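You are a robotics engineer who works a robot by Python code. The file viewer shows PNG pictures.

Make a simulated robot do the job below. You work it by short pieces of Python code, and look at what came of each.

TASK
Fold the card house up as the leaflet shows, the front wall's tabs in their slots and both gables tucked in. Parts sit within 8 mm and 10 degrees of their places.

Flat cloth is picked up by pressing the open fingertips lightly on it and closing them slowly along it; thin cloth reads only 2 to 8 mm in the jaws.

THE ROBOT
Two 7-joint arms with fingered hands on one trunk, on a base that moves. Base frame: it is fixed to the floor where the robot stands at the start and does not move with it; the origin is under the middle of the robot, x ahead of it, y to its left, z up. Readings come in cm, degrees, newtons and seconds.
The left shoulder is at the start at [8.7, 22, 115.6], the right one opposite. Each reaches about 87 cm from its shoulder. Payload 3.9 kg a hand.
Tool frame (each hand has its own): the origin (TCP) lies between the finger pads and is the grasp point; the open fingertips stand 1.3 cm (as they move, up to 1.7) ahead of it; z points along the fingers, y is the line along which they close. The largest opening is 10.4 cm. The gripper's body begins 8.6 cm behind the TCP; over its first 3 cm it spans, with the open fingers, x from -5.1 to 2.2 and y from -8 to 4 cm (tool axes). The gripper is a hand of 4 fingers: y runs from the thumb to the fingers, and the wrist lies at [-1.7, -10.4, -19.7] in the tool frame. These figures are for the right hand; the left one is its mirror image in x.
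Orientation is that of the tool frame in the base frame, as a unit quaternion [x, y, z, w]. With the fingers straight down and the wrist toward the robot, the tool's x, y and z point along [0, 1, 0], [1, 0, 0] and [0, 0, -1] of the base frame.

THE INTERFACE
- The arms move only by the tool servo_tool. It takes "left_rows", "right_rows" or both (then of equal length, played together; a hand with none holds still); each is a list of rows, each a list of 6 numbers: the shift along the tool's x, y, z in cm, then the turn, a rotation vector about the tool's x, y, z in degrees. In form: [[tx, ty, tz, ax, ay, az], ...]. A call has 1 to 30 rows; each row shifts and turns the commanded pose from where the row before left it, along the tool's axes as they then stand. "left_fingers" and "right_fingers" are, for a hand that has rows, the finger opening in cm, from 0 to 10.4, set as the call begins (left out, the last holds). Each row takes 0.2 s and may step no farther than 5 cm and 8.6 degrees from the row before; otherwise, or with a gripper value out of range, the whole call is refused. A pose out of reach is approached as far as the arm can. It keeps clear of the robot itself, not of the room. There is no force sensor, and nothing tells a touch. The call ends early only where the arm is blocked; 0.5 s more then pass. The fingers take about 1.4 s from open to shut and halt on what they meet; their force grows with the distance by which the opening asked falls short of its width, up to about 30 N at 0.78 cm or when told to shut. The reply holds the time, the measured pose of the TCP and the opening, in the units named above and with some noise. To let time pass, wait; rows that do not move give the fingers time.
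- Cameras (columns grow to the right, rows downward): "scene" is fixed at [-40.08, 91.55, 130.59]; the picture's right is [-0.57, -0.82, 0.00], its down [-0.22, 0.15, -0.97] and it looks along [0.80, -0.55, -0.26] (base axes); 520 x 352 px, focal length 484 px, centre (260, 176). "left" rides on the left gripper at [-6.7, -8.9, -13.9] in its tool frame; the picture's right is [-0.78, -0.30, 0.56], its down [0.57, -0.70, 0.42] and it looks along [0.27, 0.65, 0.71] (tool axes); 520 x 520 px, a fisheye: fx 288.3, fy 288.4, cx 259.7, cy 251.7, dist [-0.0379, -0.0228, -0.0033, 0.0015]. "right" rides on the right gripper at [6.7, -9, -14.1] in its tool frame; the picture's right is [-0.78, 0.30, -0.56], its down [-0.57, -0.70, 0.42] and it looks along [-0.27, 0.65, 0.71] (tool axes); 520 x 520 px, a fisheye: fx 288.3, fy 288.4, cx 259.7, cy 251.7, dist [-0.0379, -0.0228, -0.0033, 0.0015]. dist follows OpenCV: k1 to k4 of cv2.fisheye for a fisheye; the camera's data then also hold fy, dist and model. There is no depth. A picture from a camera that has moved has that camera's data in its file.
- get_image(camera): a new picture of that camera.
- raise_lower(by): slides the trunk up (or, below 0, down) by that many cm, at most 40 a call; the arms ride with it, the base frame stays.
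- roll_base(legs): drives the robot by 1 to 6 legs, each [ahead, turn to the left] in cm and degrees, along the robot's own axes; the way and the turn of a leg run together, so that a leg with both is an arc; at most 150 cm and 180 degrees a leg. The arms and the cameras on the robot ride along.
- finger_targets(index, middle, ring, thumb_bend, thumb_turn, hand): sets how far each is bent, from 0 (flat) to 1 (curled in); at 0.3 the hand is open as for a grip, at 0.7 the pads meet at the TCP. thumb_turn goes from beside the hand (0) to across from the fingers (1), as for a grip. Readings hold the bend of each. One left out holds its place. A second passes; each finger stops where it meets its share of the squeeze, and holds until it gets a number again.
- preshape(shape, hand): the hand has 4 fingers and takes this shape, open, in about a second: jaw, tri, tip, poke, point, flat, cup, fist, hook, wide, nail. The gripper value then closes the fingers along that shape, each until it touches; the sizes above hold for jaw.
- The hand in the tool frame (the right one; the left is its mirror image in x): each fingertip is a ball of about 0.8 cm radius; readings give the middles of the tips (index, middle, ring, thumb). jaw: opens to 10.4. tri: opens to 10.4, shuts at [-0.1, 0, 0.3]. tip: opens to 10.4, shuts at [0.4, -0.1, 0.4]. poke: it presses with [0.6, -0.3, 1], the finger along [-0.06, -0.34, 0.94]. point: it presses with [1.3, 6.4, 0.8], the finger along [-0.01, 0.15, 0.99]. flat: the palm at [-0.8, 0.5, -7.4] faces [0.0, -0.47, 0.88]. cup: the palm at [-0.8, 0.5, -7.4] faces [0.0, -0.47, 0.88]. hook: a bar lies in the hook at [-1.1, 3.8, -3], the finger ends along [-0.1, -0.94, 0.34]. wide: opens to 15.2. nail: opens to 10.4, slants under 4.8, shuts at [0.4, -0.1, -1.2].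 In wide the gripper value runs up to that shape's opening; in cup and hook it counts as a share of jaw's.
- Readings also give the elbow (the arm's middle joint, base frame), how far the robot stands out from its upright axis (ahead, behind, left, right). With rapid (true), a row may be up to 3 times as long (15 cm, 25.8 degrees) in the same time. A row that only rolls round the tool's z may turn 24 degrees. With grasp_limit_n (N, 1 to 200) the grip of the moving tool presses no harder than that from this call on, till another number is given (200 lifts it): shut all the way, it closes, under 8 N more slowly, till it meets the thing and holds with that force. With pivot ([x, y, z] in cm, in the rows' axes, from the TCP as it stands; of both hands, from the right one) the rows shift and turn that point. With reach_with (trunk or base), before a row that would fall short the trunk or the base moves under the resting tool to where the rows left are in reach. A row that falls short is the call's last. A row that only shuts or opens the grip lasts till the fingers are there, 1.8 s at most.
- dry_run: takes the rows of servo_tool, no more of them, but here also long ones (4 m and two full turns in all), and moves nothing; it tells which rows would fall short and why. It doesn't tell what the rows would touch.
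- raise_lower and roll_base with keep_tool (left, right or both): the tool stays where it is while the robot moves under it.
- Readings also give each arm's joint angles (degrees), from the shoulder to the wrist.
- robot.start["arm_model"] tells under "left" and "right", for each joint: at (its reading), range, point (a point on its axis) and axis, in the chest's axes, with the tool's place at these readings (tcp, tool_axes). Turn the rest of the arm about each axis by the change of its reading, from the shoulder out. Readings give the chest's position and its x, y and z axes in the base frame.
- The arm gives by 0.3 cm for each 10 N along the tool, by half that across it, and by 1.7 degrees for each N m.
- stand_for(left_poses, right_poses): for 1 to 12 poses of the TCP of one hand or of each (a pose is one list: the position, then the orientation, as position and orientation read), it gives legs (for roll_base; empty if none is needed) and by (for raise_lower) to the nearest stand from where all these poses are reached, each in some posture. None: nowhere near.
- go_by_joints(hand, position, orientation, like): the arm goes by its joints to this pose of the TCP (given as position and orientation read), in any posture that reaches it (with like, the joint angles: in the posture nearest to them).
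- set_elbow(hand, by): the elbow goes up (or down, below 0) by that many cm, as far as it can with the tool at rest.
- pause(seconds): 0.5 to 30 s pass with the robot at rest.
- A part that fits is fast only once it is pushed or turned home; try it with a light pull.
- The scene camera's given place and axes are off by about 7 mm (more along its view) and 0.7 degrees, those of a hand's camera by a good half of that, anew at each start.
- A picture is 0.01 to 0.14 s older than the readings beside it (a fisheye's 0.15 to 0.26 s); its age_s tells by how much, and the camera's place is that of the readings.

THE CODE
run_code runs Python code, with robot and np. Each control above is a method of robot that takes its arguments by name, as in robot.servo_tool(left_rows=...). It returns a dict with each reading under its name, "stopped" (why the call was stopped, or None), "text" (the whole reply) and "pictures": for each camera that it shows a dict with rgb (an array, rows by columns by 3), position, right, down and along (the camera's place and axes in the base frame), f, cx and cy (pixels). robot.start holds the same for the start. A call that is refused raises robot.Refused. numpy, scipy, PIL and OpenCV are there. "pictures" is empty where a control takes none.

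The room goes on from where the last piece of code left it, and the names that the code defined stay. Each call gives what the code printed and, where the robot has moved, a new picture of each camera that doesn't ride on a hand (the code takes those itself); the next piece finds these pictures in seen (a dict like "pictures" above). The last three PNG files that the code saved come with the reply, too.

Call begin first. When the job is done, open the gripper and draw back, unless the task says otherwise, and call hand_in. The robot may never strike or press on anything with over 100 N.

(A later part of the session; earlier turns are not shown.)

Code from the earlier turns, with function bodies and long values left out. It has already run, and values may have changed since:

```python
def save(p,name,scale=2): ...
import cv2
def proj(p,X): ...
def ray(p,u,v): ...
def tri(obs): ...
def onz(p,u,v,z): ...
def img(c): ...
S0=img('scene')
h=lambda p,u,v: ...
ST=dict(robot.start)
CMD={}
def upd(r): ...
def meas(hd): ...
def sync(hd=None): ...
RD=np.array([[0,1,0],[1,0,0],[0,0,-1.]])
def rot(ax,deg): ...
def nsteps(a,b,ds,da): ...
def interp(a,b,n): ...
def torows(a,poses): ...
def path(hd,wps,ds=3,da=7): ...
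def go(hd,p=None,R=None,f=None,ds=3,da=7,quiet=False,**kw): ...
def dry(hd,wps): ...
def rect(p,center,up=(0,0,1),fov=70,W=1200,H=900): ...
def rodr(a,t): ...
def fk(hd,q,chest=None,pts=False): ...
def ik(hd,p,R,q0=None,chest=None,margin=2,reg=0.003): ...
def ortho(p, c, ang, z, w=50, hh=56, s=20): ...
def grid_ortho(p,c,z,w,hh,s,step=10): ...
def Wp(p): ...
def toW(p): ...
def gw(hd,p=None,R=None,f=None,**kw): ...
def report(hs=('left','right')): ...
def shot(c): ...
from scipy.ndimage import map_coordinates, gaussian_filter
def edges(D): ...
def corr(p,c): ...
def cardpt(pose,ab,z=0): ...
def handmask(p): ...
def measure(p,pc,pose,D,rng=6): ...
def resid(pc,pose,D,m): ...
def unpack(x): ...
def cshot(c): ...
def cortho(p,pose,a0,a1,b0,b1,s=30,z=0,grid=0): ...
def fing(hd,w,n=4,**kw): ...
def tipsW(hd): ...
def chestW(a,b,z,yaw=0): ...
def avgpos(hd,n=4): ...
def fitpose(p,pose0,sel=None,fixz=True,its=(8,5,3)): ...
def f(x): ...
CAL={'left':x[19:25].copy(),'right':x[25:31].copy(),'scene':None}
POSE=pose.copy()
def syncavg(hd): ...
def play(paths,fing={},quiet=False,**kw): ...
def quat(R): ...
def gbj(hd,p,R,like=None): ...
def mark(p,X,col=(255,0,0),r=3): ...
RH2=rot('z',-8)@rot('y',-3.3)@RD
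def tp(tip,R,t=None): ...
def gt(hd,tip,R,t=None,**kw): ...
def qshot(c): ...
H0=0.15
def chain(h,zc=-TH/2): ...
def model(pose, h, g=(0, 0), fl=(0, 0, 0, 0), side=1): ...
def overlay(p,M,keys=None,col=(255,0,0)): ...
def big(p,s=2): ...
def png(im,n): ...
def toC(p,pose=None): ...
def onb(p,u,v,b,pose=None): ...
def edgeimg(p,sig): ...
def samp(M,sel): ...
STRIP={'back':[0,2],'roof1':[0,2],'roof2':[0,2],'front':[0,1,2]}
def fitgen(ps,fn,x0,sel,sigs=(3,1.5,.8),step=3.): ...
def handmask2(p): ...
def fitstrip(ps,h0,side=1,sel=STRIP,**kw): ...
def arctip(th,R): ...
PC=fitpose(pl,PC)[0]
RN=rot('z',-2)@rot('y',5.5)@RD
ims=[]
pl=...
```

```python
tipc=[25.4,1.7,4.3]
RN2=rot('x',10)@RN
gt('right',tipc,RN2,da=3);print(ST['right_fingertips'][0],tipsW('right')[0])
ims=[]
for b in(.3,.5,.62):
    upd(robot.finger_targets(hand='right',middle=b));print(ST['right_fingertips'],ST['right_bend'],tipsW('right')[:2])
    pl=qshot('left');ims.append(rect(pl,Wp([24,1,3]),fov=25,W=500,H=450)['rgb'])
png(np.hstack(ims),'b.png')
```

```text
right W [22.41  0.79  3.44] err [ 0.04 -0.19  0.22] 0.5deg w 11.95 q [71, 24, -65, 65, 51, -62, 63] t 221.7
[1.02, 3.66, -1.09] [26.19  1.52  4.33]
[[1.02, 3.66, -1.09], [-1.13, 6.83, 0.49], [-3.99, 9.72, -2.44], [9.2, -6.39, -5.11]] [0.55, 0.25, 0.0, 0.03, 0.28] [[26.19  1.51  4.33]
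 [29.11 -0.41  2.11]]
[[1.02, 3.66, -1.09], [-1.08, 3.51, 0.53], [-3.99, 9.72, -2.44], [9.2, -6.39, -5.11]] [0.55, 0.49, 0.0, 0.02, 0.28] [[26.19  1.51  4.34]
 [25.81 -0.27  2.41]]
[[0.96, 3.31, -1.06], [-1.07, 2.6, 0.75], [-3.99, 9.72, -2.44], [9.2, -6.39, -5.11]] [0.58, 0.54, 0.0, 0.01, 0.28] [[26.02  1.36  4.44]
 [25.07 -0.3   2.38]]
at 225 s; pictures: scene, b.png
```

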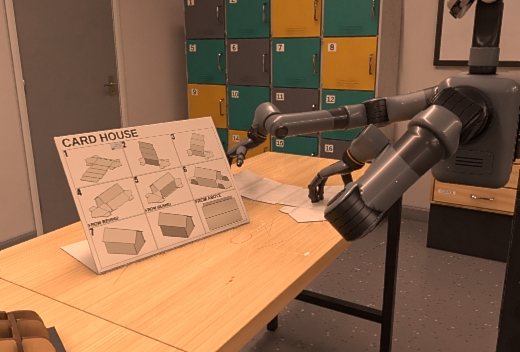

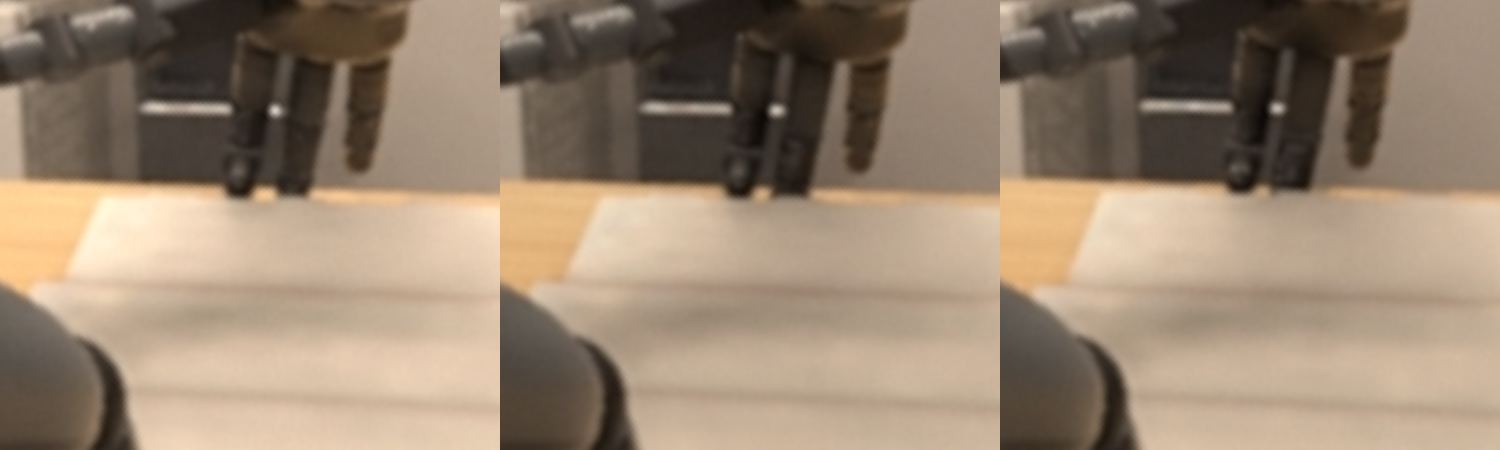

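```python
ims=[]
def snap(c,ctr,fov=30,W=500,H=450):
    p=qshot(c);ims.append(rect(p,Wp(ctr),fov=fov,W=W,H=H)['rgb']);return p
upd(robot.finger_targets(hand='right',ring=.58));upd(robot.pause(seconds=.8));print(ST['right_fingertips'],ST['right_bend'])
upd(robot.finger_targets(hand='right',index=.35));print(ST['right_fingertips'],ST['right_bend']);snap('left',[24,1,3])
upd(robot.finger_targets(hand='right',middle=.64,ring=.64));print(ST['right_fingertips'],ST['right_bend'],tipsW('right'));snap('left',[24,1,3])
png(np.hstack(ims),'b.png')
```

```text
[[0.96, 3.31, -1.06], [-1.14, 2.49, 0.62], [-3.23, 2.48, -0.08], [9.2, -6.39, -5.11]] [0.58, 0.55, 0.57, 0.01, 0.28]
[[0.99, 3.83, -0.19], [-1.05, 1.14, 0.54], [-3.23, 2.5, -0.02], [9.2, -6.39, -5.11]] [0.49, 0.65, 0.57, 0.01, 0.28]
[[1.21, 5.47, 0.06], [-1.09, 1.4, 0.51], [-3.13, 1.6, 0.0], [9.2, -6.39, -5.11]] [0.35, 0.64, 0.64, 0.01, 0.28] [[27.88  1.92  2.92]
 [23.7  -0.18  2.49]
 [23.87 -2.28  2.62]
 [16.88  9.13 10.55]]
at 230 s; pictures: scene, b.png
```

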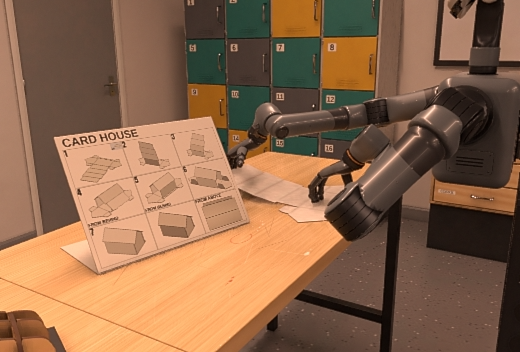

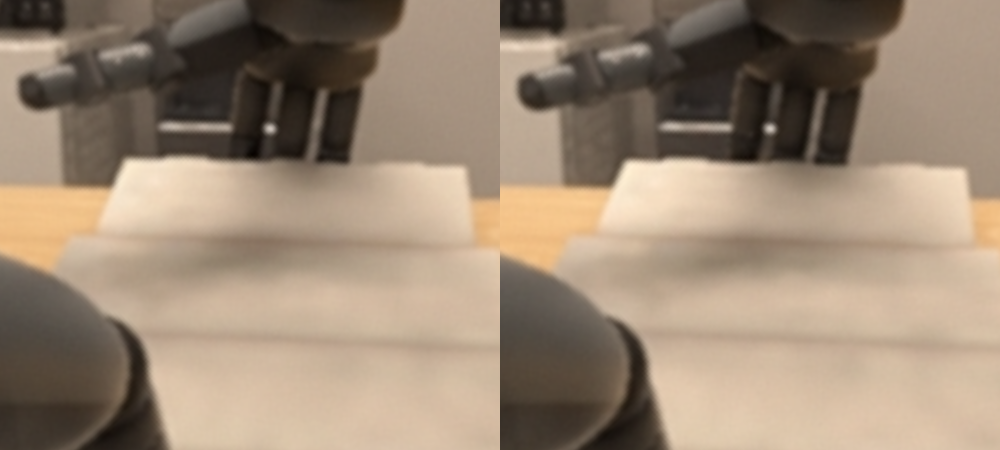

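```python
pl=qshot('left');HH=fitstrip([pl],[3,8,6,2]);print(HH)
upd(robot.finger_targets(hand='right',index=.6,middle=.62,ring=.62));print(ST['right_fingertips'],ST['right_bend'])
TM=np.array(ST['right_fingertips'][1])
HA=np.array([PC[0]+H0,0.15])
def arc(th,R,b=-.2,off=.9): 
    c,s=np.cos(np.radians(th)),np.sin(np.radians(th));return [HA[0]+R*c+off*s,b,HA[1]+R*s-off*c]
print(tipsW('right')[1],arc(7,26))
th0=8
for th,rad,R in((20,25.6,rot('x',5)@RN),(35,25.2,rot('z',-2)@rot('y',3)@RD),(50,24.8,rot('z',-2)@RD)):
    gt('right',arc(th,rad),R,TM,ds=1.0,quiet=True)
    pl=cshot('left');HH=fitstrip([pl],HH+[th-th0,0,0,0]);th0=th;print(th,HH,ST['right_fingertips'][1],tipsW('right')[1])
png(overlay(big(pl),model(PC,HH)),'a.png')
```

```text
[ 7.94 -0.1   5.53  3.96]
[[0.8, 1.3, 0.35], [-1.12, 1.57, 0.45], [-3.08, 1.78, -0.06], [9.2, -6.39, -5.11]] [0.68, 0.63, 0.62, 0.0, 0.28]
[23.9  -0.14  2.69] [np.float64(24.030422070412286), -0.2, np.float64(2.4253113920566443)]
20 [12.2   2.43 18.42 -3.81] [-1.15, 1.52, 0.58] [22.49 -0.28  8.05]
35 [20.24 14.03  8.09  5.82] [-1.19, 1.53, 0.43] [18.94 -0.28 13.96]
50 [34.57 13.01  7.71 14.39] [-1.09, 1.61, 0.51] [14.7  -0.22 18.65]
at 238 s; pictures: scene, a.png
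```

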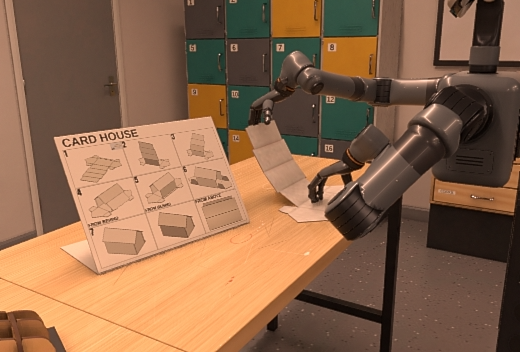

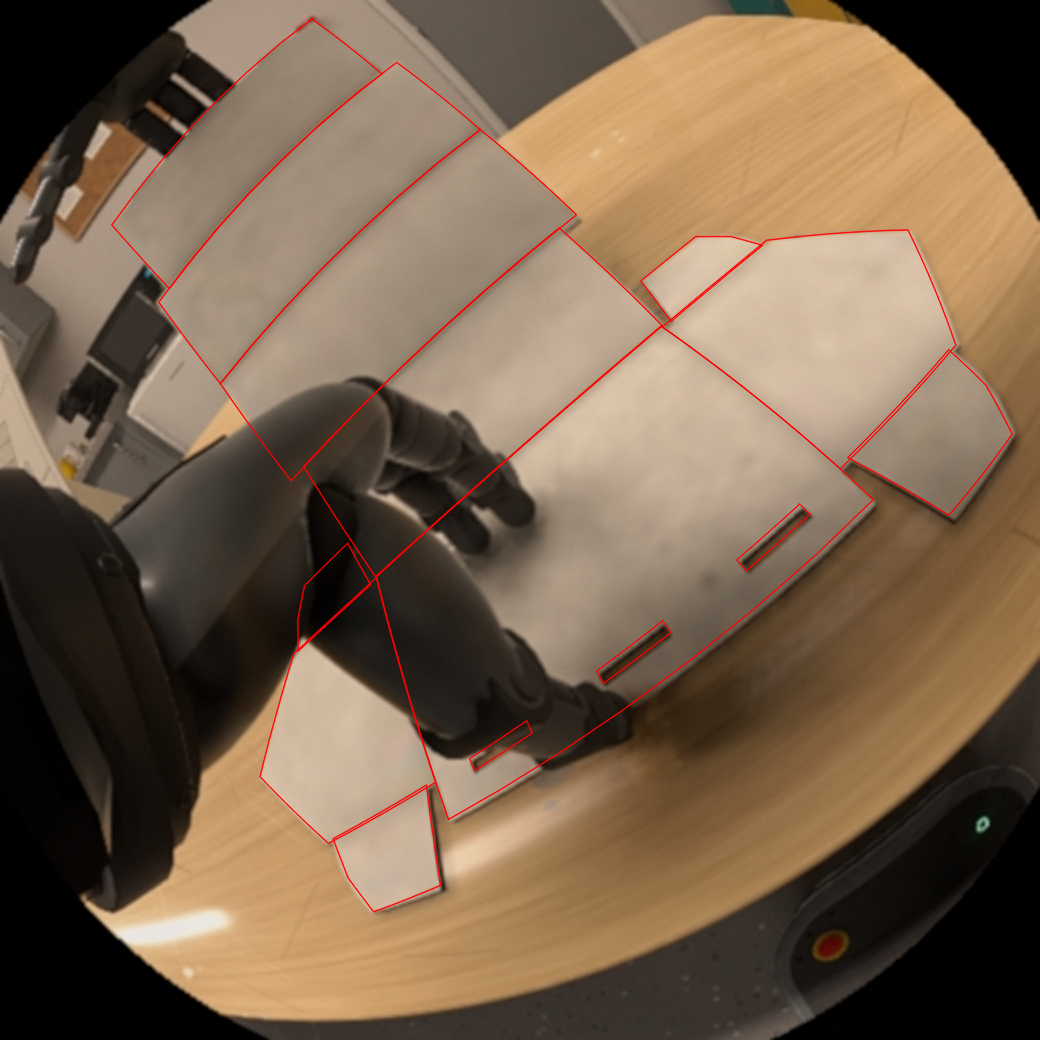

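```python
for th in(70,90,105):
  for R in(RD,rot('z',20)@RD,rot('z',20)@rot('y',-15)@RD,rot('y',-15)@RD,rot('x',25)@RD):
    q,e=ik('right',*tp(arc(th,24),R,TM));print(th,q.round(),round(e,2))
```

```text
70 [ 78.  41. -56. 113.  55. -99.  79.] 0.0
70 [ 74.  46. -52. 116.  60. -87.  59.] 0.0
70 [ 68.  52. -56. 126.  42. -78.  66.] 0.0
70 [ 75.  43. -62. 122.  36. -96.  85.] 0.0
70 [ 62.  48. -43. 122.  54. -81.  84.] 0.0
90 [  78.   43.  -52.  128.   60. -108.   88.] 0.0
90 [ 73.  49. -48. 131.  63. -95.  68.] 0.0
90 [ 67.  54. -52. 141.  44. -88.  73.] 0.0
90 [  75.   44.  -59.  136.   40. -108.   92.] 0.0
90 [ 58.  49. -38. 137.  55. -91.  92.] 0.0
105 [  78.   43.  -52.  139.   64. -113.   98.] 0.0
105 [  72.   49.  -46.  142.   65. -101.   77.] 0.0
105 [  43.   18.  -41.  142.   14. -113.   49.] 2.26
105 [  82.   43.  -63.  142.   49. -113.  102.] 1.61
105 [  48.   27.  -31.  142.   42. -113.   86.] 1.5
at 238 s; pictures: none, as the robot has not moved
```

```python
RU=rot('z',-2)@RD
LOG=[]
for th,rad in((65,24.4),(80,24),(95,23.6),(103,23.4)):
    gt('right',arc(th,rad),RU,TM,ds=1.0,quiet=True)
    pl=cshot('left');HH=fitstrip([pl],HH+[th-th0,0,0,0]);th0=th;print(th,HH,ST['right_fingertips'][1],tipsW('right')[1]);LOG.append((th,pl,HH))
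png(overlay(big(pl),model(PC,HH)),'a.png')
```

```text
65 [48.15 14.37 13.62  1.2 ] [-1.1, 1.74, 0.47] [ 9.38 -0.49 22.06]
80 [65.46 10.88 18.86 -0.25] [-1.09, 1.97, 0.73] [ 3.54 -0.33 23.38]
95 [80.87 14.9  17.9  -4.67] [-1.08, 2.26, 0.61] [-2.62 -0.28 23.77]
103 [ 90.51  11.67  27.16 -30.66] [-1.06, 0.98, 0.34] [-7.12 -0.29 23.37]
at 248 s; pictures: scene, a.png
```

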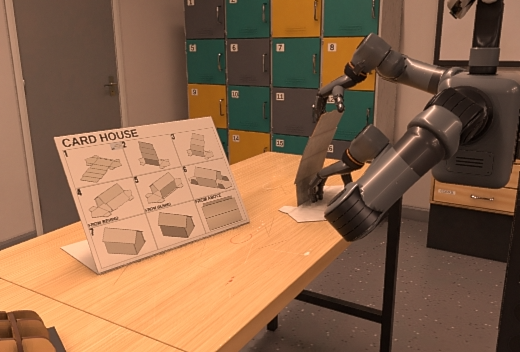

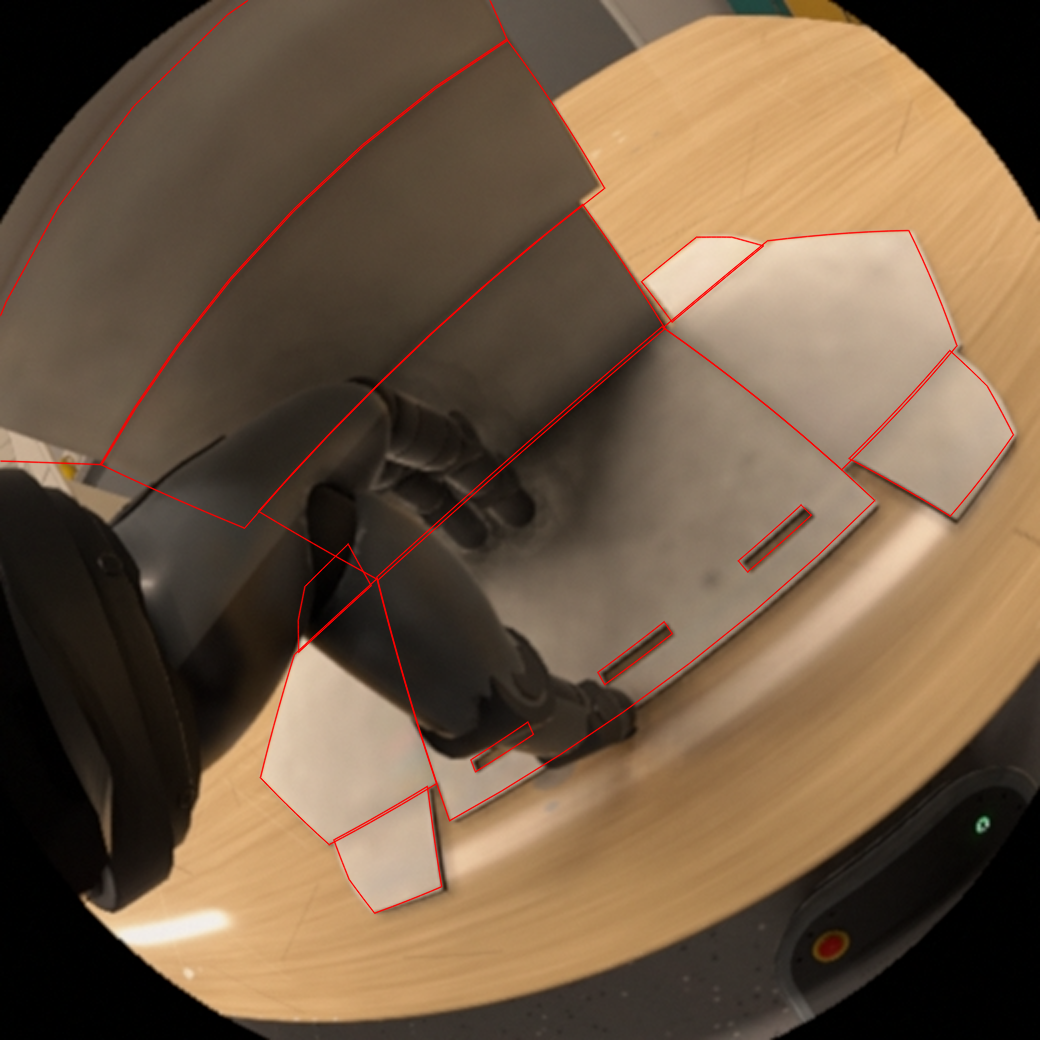

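```python
HH=np.array([90,13,15,3.]);ims=[]
for th,rad in((92,23.6),(82,23.8),(72,24),(62,24.2)):
    gt('right',arc(th,rad),RU,TM,ds=1.0,quiet=True)
    pl=cshot('left');HH=fitstrip([pl],HH+[(th-th0)*.7,0,0,0]);th0=th;print(th,HH,ST['right_fingertips'][1],tipsW('right')[1]);LOG.append((th,pl,HH))
    ims.append(rect(qshot('scene'),Wp([0,0,15]),fov=20,W=390,H=500)['rgb'])
png(overlay(big(pl),model(PC,HH)),'a.png');png(np.hstack(ims),'b.png')
```

```text
92 [82.78 12.16 14.99 22.49] [-1.04, 1.91, 0.63] [-1.64 -0.27 23.76]
82 [75.2   9.04 25.92 28.52] [-1.14, 1.62, 0.52] [ 2.14 -0.34 23.69]
72 [67.67 25.87 -7.07 71.  ] [-1.14, 1.62, 0.52] [ 6.4  -0.35 22.77]
62 [54.4  19.44 10.66 81.05] [-1.16, 1.69, 0.53] [10.26 -0.25 21.2 ]
at 256 s; pictures: scene, a.png, b.png
```

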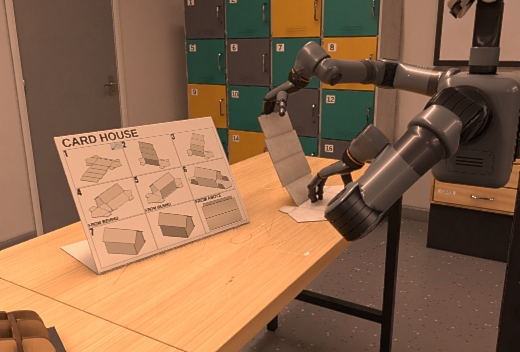

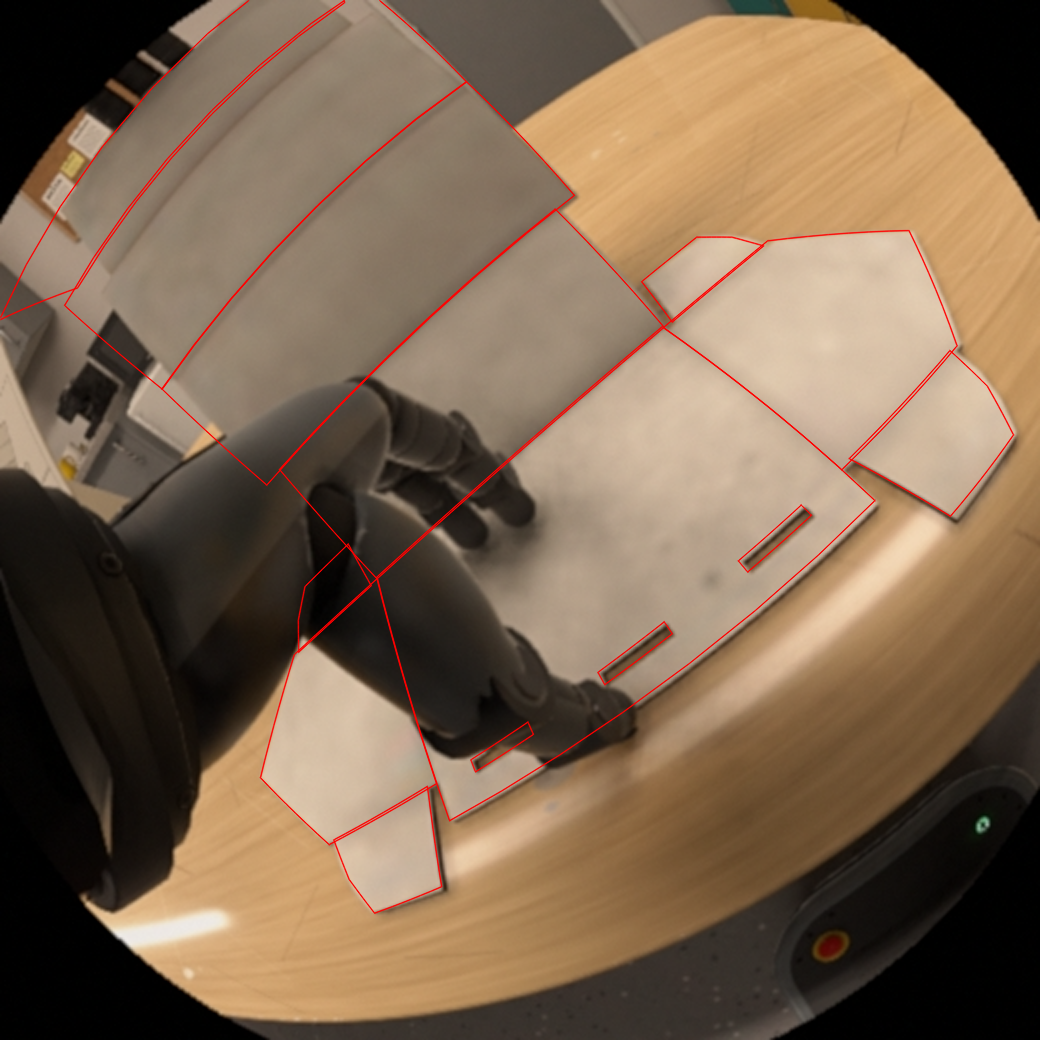

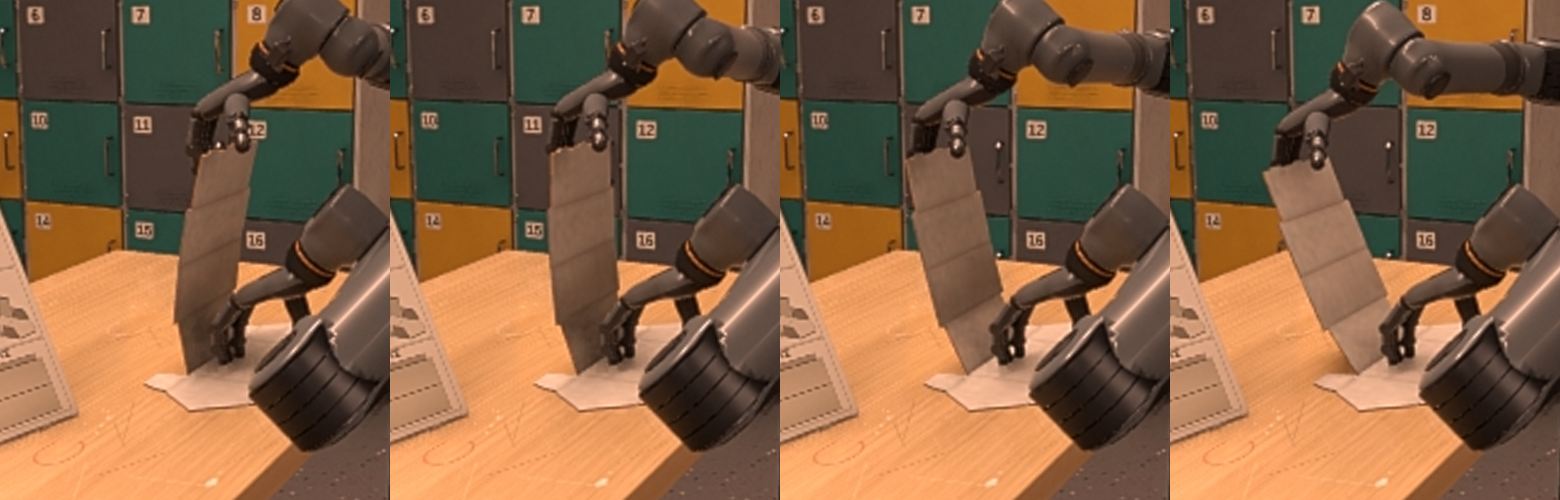

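```python
selflat={'gableL':[1,2],'gableR':[1,2],'flapLf':[0,1,2],'flapRf':[0,1,2],'floor':[2],'flapLb':[1,2],'back':[0],'roof1':[0],'roof2':[0],'flapRb':[1]}
Mf=model(POSE,[0,0,0,0]);A,T=samp(Mf,selflat)
best=[]
gx,gy=edgeimg(S0,.8)
for rx in np.arange(-1.6,1.6,.04):
  for ry in np.arange(-1.6,1.6,.04):
    p=corr(S0,np.array([0,0,0,rx,ry,0]));u=proj(p,A);t=proj(p,A+T)-u;t/=np.linalg.norm(t,axis=1)[:,None];co=u[:,::-1].T
    best.append((np.sqrt(np.abs(map_coordinates(gx,co,order=1)*t[:,1]-map_coordinates(gy,co,order=1)*t[:,0])+1).sum(),rx,ry))
_,rx,ry=max(best);print(rx,ry);CAL['scene']=np.array([0,0,0,rx,ry,0])
png(overlay(rect(corr(S0,CAL['scene']),Wp([0,0,0]),fov=22,W=900,H=400),Mf),'a.png')
ps=cshot('scene');pl=cshot('left')
PC=fitpose(pl,PC,sel=[7,8,9,10,11,12,13,14])[0]
HH=fitstrip([pl,ps],[52,12,5,3],sigs=(1.5,.8));print(PC,HH)
v=rect(ps,Wp([3,0,14]),fov=18,W=900,H=900);png(overlay(v,model(PC,HH)),'b.png');png(overlay(big(pl),model(PC,HH)),'c.png')
```

```text
-0.2799999999999989 -0.31999999999999895
[-2.15 -0.05 -2.18  0.28] [53.04  9.73  4.13  1.12]
at 257 s; pictures: scene, a.png, b.png, c.png
```

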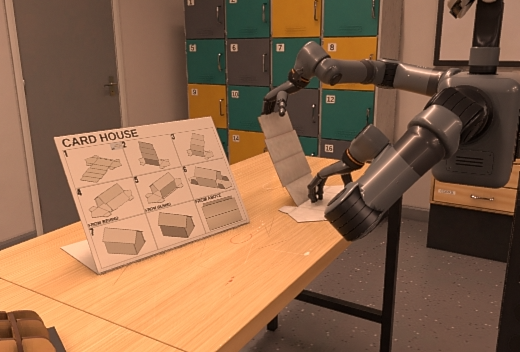

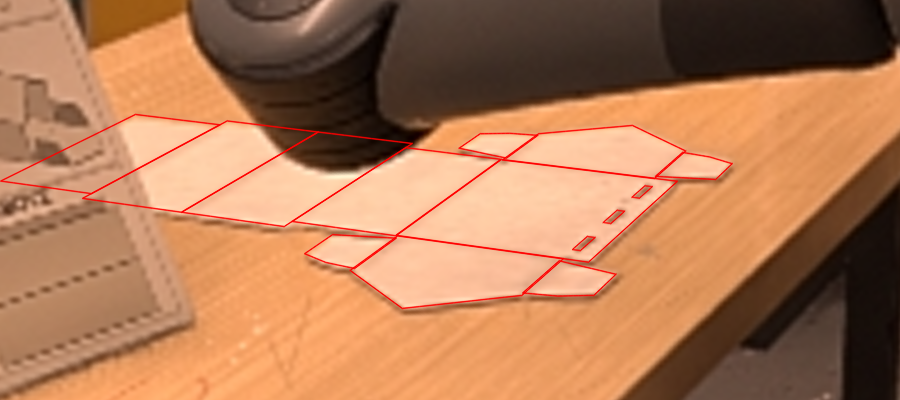

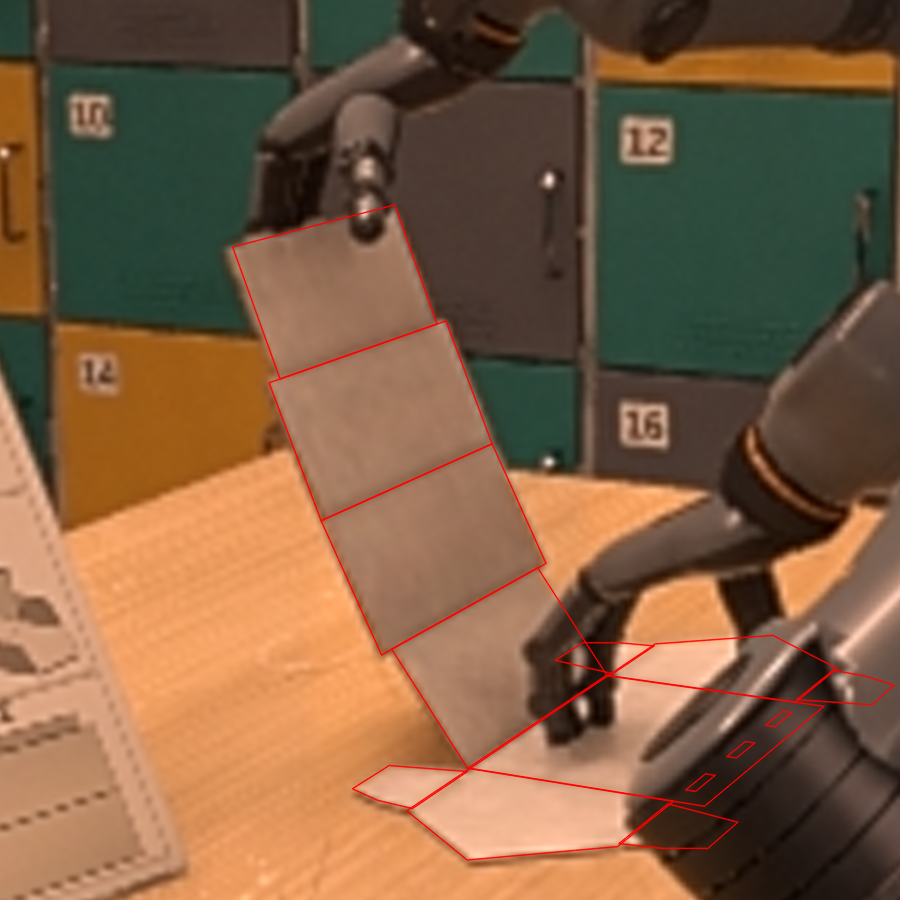

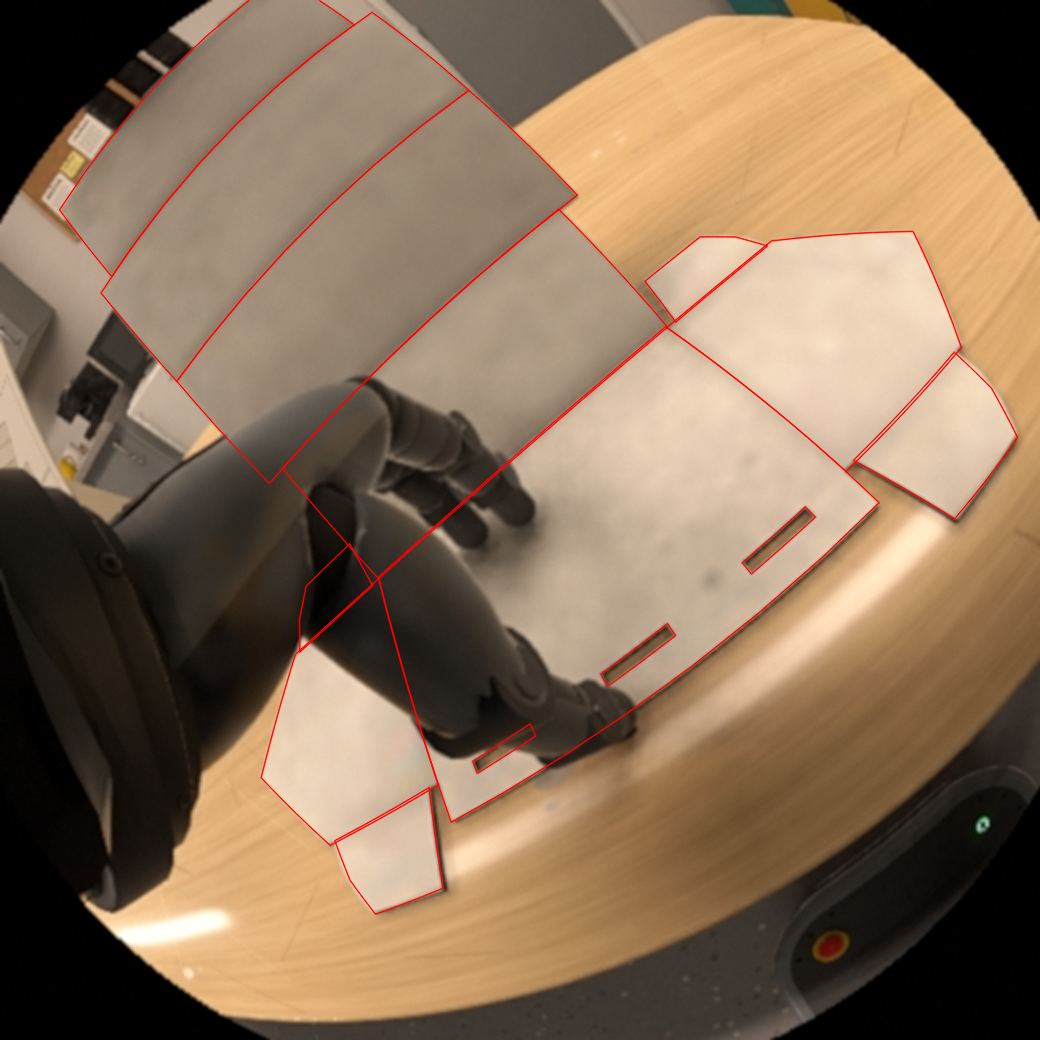

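```python
SEL2={'back':[0,1,2],'roof1':[0,1,2],'roof2':[0,1,2],'front':[0,1,2]}
def fitboth(h0,cams=('left','scene'),side=1,sigs=(2,1.2,.8),sel=STRIP):
    global LAST
    robot.pause(seconds=.5);LAST=[qshot(c) for c in cams]
    return fitstrip(LAST,h0,side=side,sigs=sigs,sel=sel)
for th,rad in((52,24.5),(42,24.8),(34,25)):
    gt('right',arc(th,rad),RU,TM,ds=1.0,quiet=True)
    HH=fitboth(HH+[(th-th0)*.9,0,0,0]);th0=th;print(th,HH,ST['right_fingertips'][1],tipsW('right')[1])
v=rect(LAST[1],Wp([6,0,12]),fov=18,W=900,H=900);png(overlay(v,model(PC,HH)),'b.png')
```

```text
52 [48.21 12.06 -1.82  3.73] [-1.1, 1.84, 0.43] [14.09 -0.3  18.91]
42 [50.17  8.74 -0.68  4.44] [-1.1, 1.84, 0.43] [17.21 -0.22 16.14]
34 [44.01  8.46 -2.16  3.73] [-1.1, 1.84, 0.43] [19.65 -0.35 13.61]
at 262 s; pictures: scene, b.png
```

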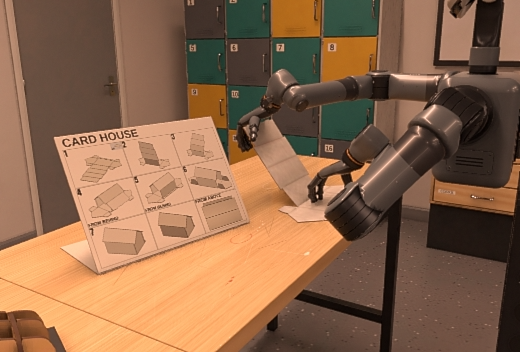

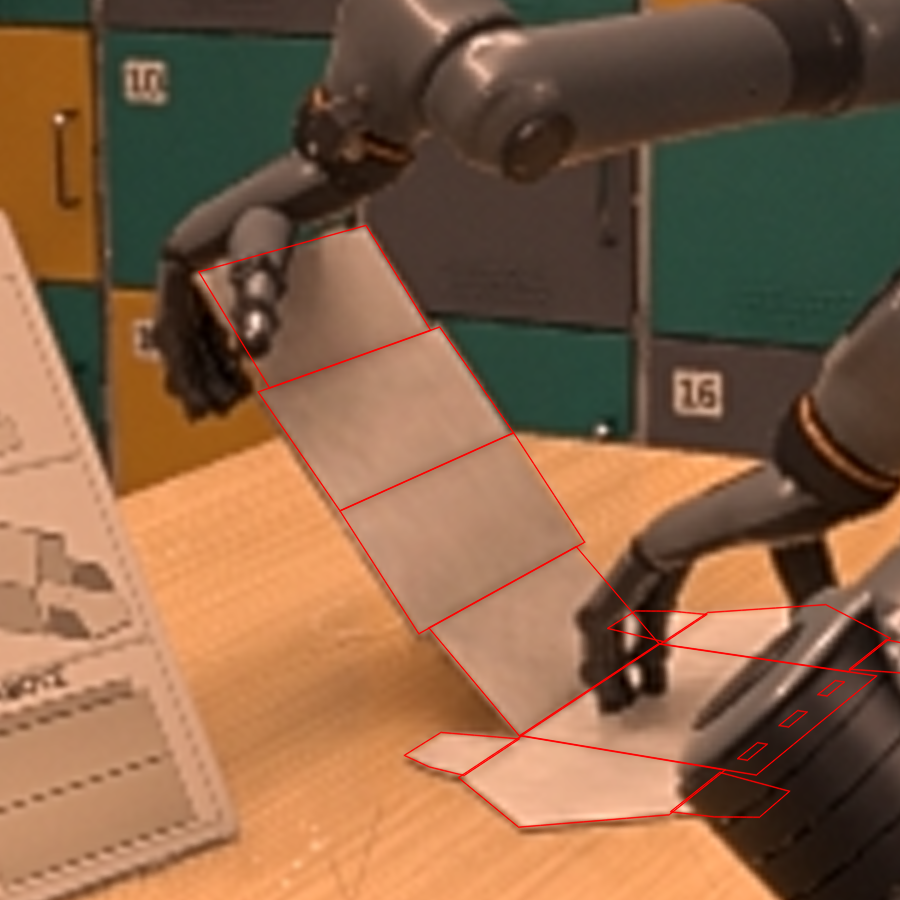

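```python
for th,rad in((45,24.7),(58,24.3)):
    gt('right',arc(th,rad),RU,TM,ds=1.0,quiet=True)
th0=58
def Cp(p): return rot('z',PC[2])@np.array(p,float)+[PC[0],PC[1],0]   # card xy, table z -> W
def CR(R): return rot('z',PC[2])@R
p0=toW(CMD['left'][0])
gw('left',p0+[-.3,0,1.5],RH2,ds=.5)
gw('left',p0+[-2,1,4],RH2,ds=1)
upd(robot.preshape(shape='jaw',hand='left'))
RH=rot('z',-30)@RD
gw('left',Cp([-6.5,15.3,6]),CR(RH),f=3.5)
pl=cshot('left');PC=fitpose(pl,PC,sel=[7,8,9,10,11,12,13,14])[0];print(PC);save(pl,'a.png')
```

```text
left W [-10.19   2.37   2.59] err [ 0.01 -0.03 -0.01] 0.3deg w 7.2 q [32, 44, -67, 142, 7, -97, 77] t 266.3
left W [-11.78   3.37   5.1 ] err [ 0.12 -0.03  0.  ] 0.3deg w 7.2 q [13, 28, -55, 144, -8, -104, 55] t 267.5
left W [-8.12 15.46  5.77] err [-0.05 -0.02 -0.23] 0.4deg w 3.53 q [-1, -2, -11, 144, 12, -108, -15] t 270.1
[-2.25 -0.14 -2.12  0.28]
at 271 s; pictures: scene, a.png
```

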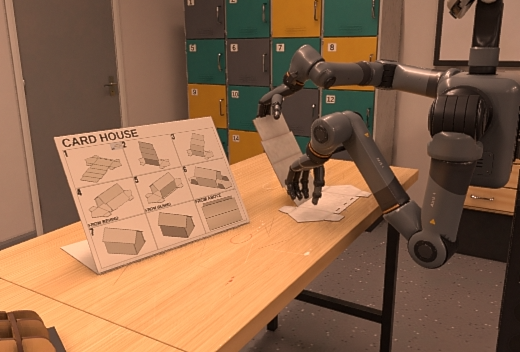

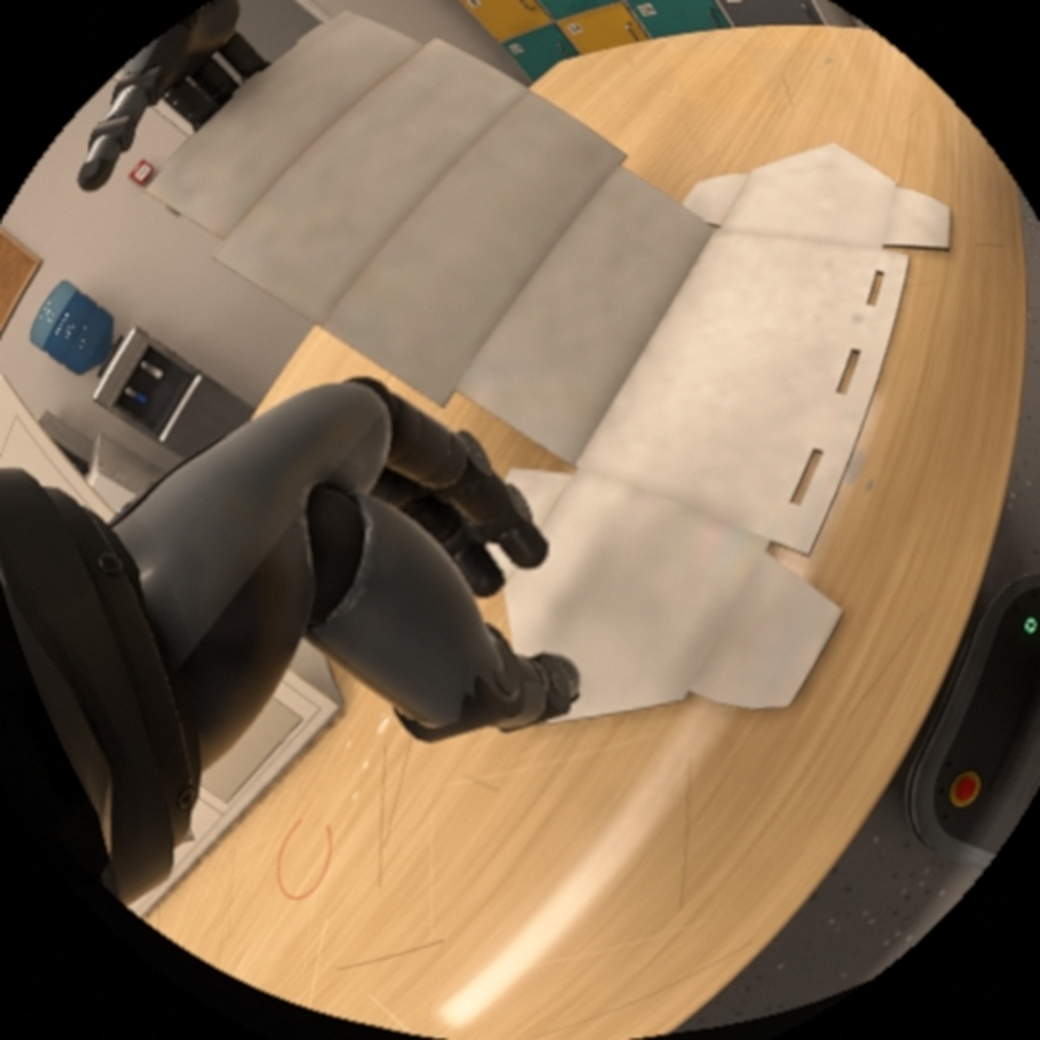

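```python
print(toW(ST['left_elbow']))
r=upd(robot.roll_base(legs=[[-9,0]],keep_tool='both'));print(r['stopped'],toW(ST['chest position']));syncavg('left');syncavg('right');report();print(toW(ST['left_elbow']))
r=upd(robot.set_elbow(hand='left',by=14));report(['left']);print(toW(ST['left_elbow']))
gw('left',Cp([-5.8,15.3,2.3]),CR(RH));gw('left',Cp([-5.8,15.3,1.1]),CR(RH),ds=.3);print(toC(tipsW('left')))
HH=fitboth([50,9,3,2]);print(HH);png(overlay(big(LAST[0]),model(PC,HH)),'a.png')
```

```text
[-40.68  20.35   0.98]
None [-59.53   0.04  29.91]
left W [-7.94 15.55  5.84] err [0. 0. 0.] 0.0deg w 3.67 q [14, 0, -4, 126, 16, -104, -14] t 273.3
right W [10.09  0.95 20.73] err [0. 0. 0.] 0.0deg w 11.65 q [91, 34, -72, 81, 62, -78, 69] t 273.3
[-42.21  21.52   2.64]
left W [-7.89 15.57  5.85] err [0.05 0.02 0.01] 0.1deg w 3.68 q [21, 60, -27, 132, 50, -71, 26] t 275.3
[-41.01  45.46  16.61]
left W [-7.53 15.37  2.28] err [-0.06  0.01 -0.02] 0.2deg w 3.68 q [19, 58, -31, 129, 46, -67, 25] t 276.2
left W [-7.6  15.31  1.53] err [-0.12 -0.06  0.43] 0.3deg w 3.69 q [18, 57, -31, 128, 44, -66, 25] t 277.4
[[-4.17 13.26  0.82]
 [-3.12 14.91  0.86]
 [-2.06 16.7   1.18]
 [-8.26 16.57  1.02]]
[51.37  9.31 -2.7   6.49]
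at 278 s; pictures: scene, a.png
```

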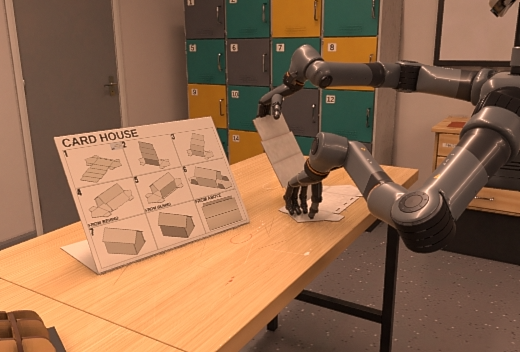

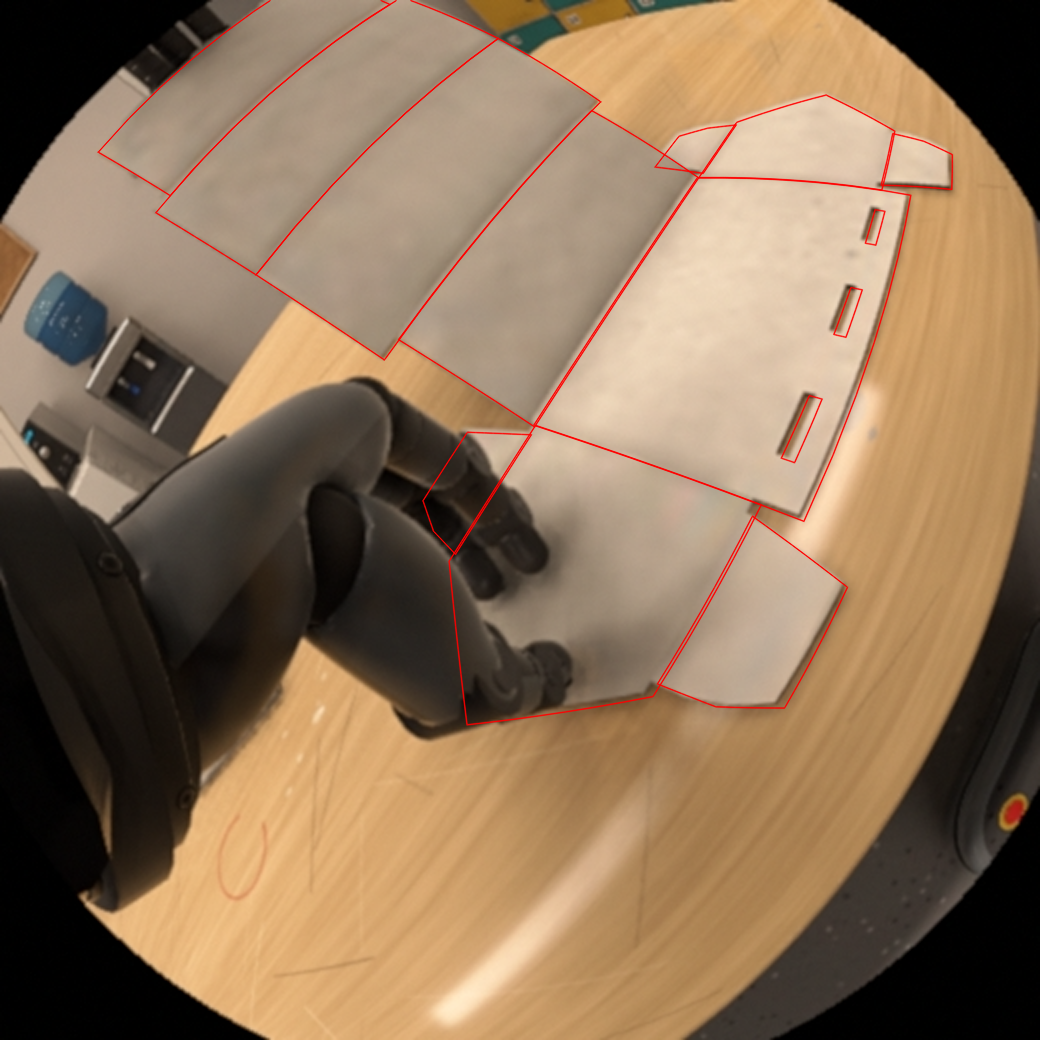

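```python
PC=fitpose(LAST[0],PC,sel=[7,8,9,10,11,12,13,14])[0];HA=np.array([PC[0]+H0,0.15]);print(PC)
HH=np.array([51,9,3,2.])
for th,rad,b in((80,23.8,-1.5),(100,23.4,-2.5),(112,23.2,-2.5),(124,23.0,-2.5)):
    pp=[tp(arc(t,rad,b),RU,TM) for t in np.linspace(th0,th,int(abs(th-th0)/5)+2)[1:]]
    play({'right':path('right',pp,ds=1.2)},quiet=True)
    HH=fitboth(HH+[(th-th0)*.9,0,0,0]);th0=th;print(th,HH,ST['right_fingertips'][1],tipsW('right')[1],np.round(ST['right_joint angles']))
png(overlay(big(LAST[0]),model(PC,HH)),'a.png');png(overlay(rect(LAST[1],Wp([-6,0,14]),fov=18,W=900,H=900),model(PC,HH)),'b.png')
```

```text
[-2.   -0.34 -2.18  0.28]
80 [69.69 10.23  2.19 12.34] [-1.1, 1.84, 0.43] [ 3.55 -1.52 23.61] [ 91.  46. -68. 104.  64. -87.  78.]
100 [87.63 10.26  2.33  9.68] [-1.06, 1.89, 0.34] [-4.55 -2.57 23.66] [ 88.  53. -64. 122.  66. -94.  87.]
112 [98.94  2.67 17.88  3.36] [-1.18, 1.96, 0.37] [-9.23 -2.71 22.26] [ 88.  56. -64. 132.  67. -96.  94.]
124 [109.78  13.32   3.22   5.95] [-1.12, 1.94, 0.39] [-13.57  -2.6   20.01] [ 86.  56. -65. 140.  66. -98. 101.]
at 289 s; pictures: scene, a.png, b.png
```

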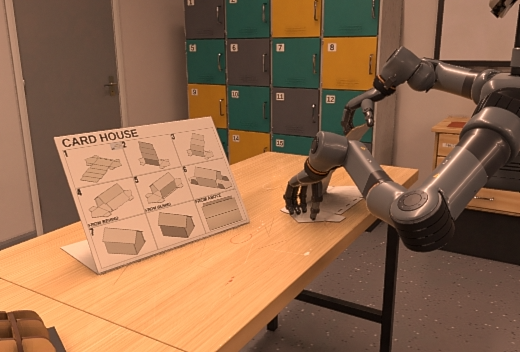

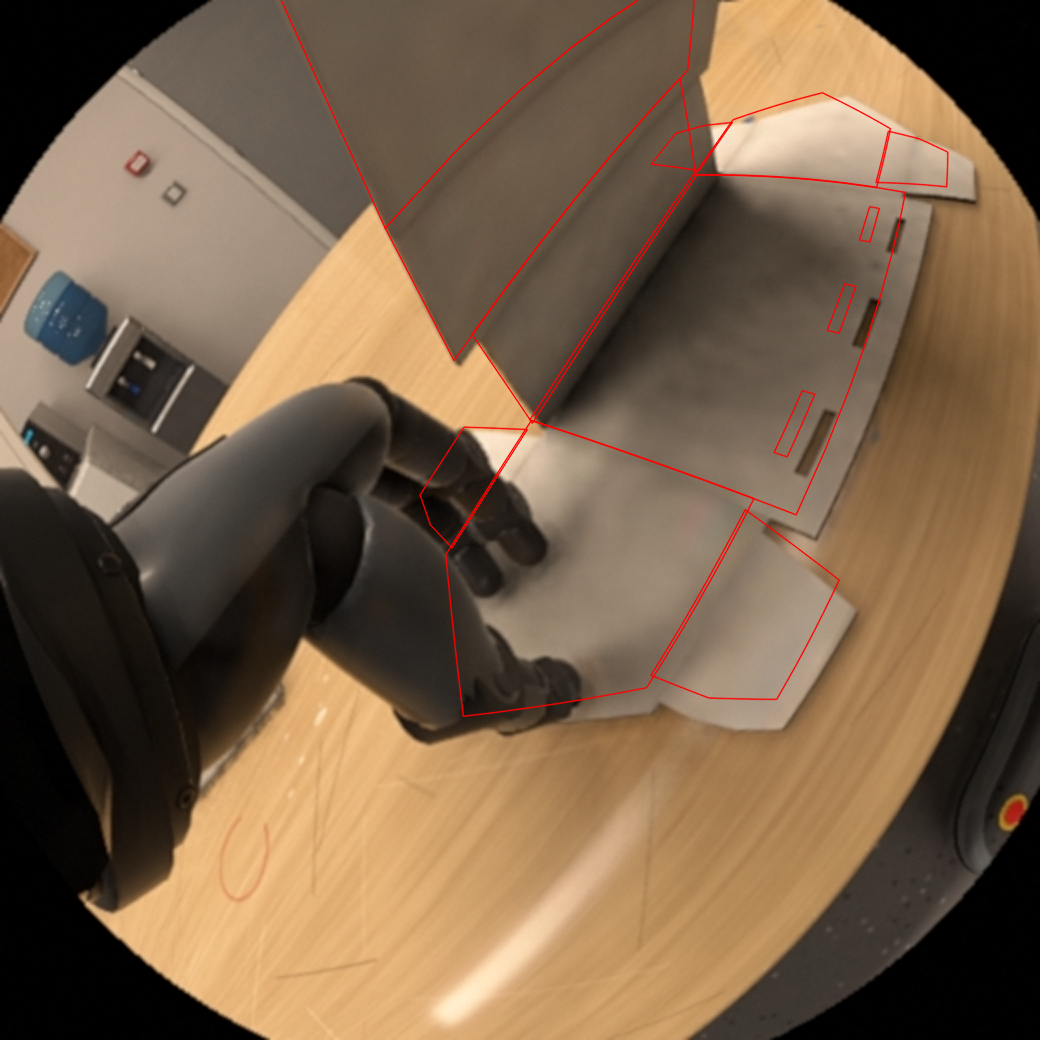

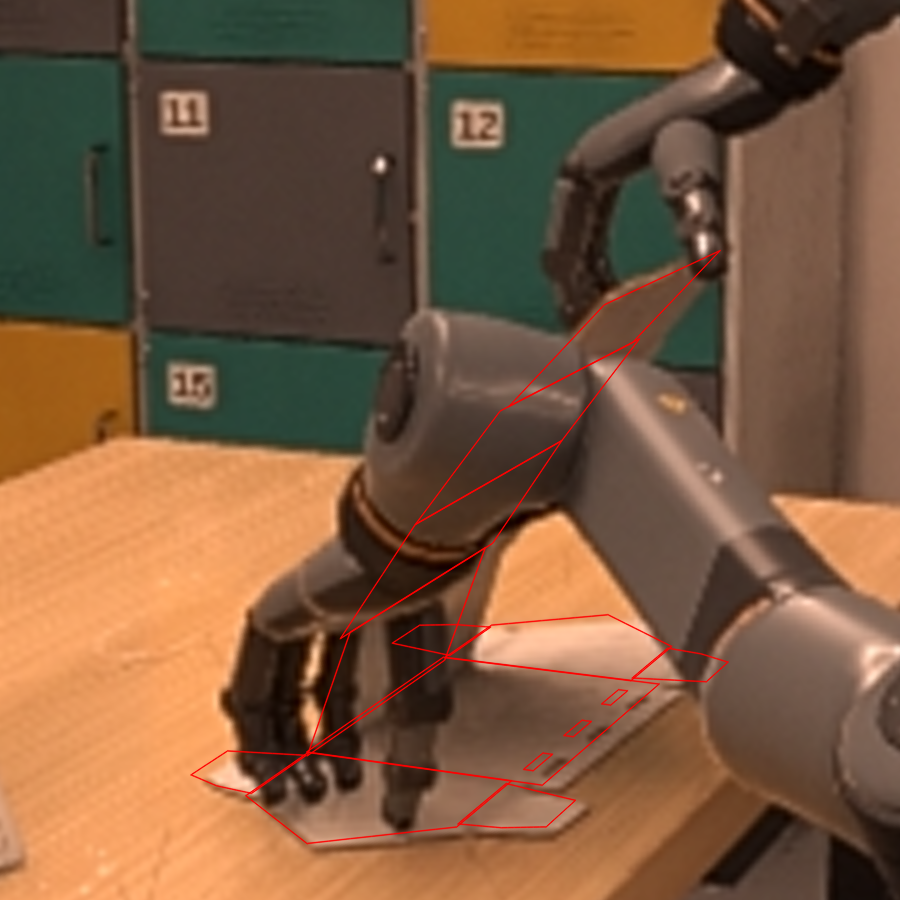

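```python
def handmask2(p):
    I=cv2.GaussianBlur(np.asarray(p['rgb']).astype('float32'),(0,0),1)
    if p.get('cam')=='scene': return np.ones(I.shape[:2])
    m=((I.max(2)<50)|((I[...,0]-I[...,2]<10)&(I.max(2)<110))).astype('uint8');m=cv2.morphologyEx(m,cv2.MORPH_OPEN,np.ones((5,5),'uint8'))
    return 1.-cv2.dilate(m,np.ones((9,9),'uint8'))
from matplotlib.path import Path as MPath
```

```text
Traceback (most recent call last):
  File "code52", line 7, in <module>
    from matplotlib.path import Path as MPath
ModuleNotFoundError: No module named 'matplotlib'
at 289 s; pictures: none, as the robot has not moved
```

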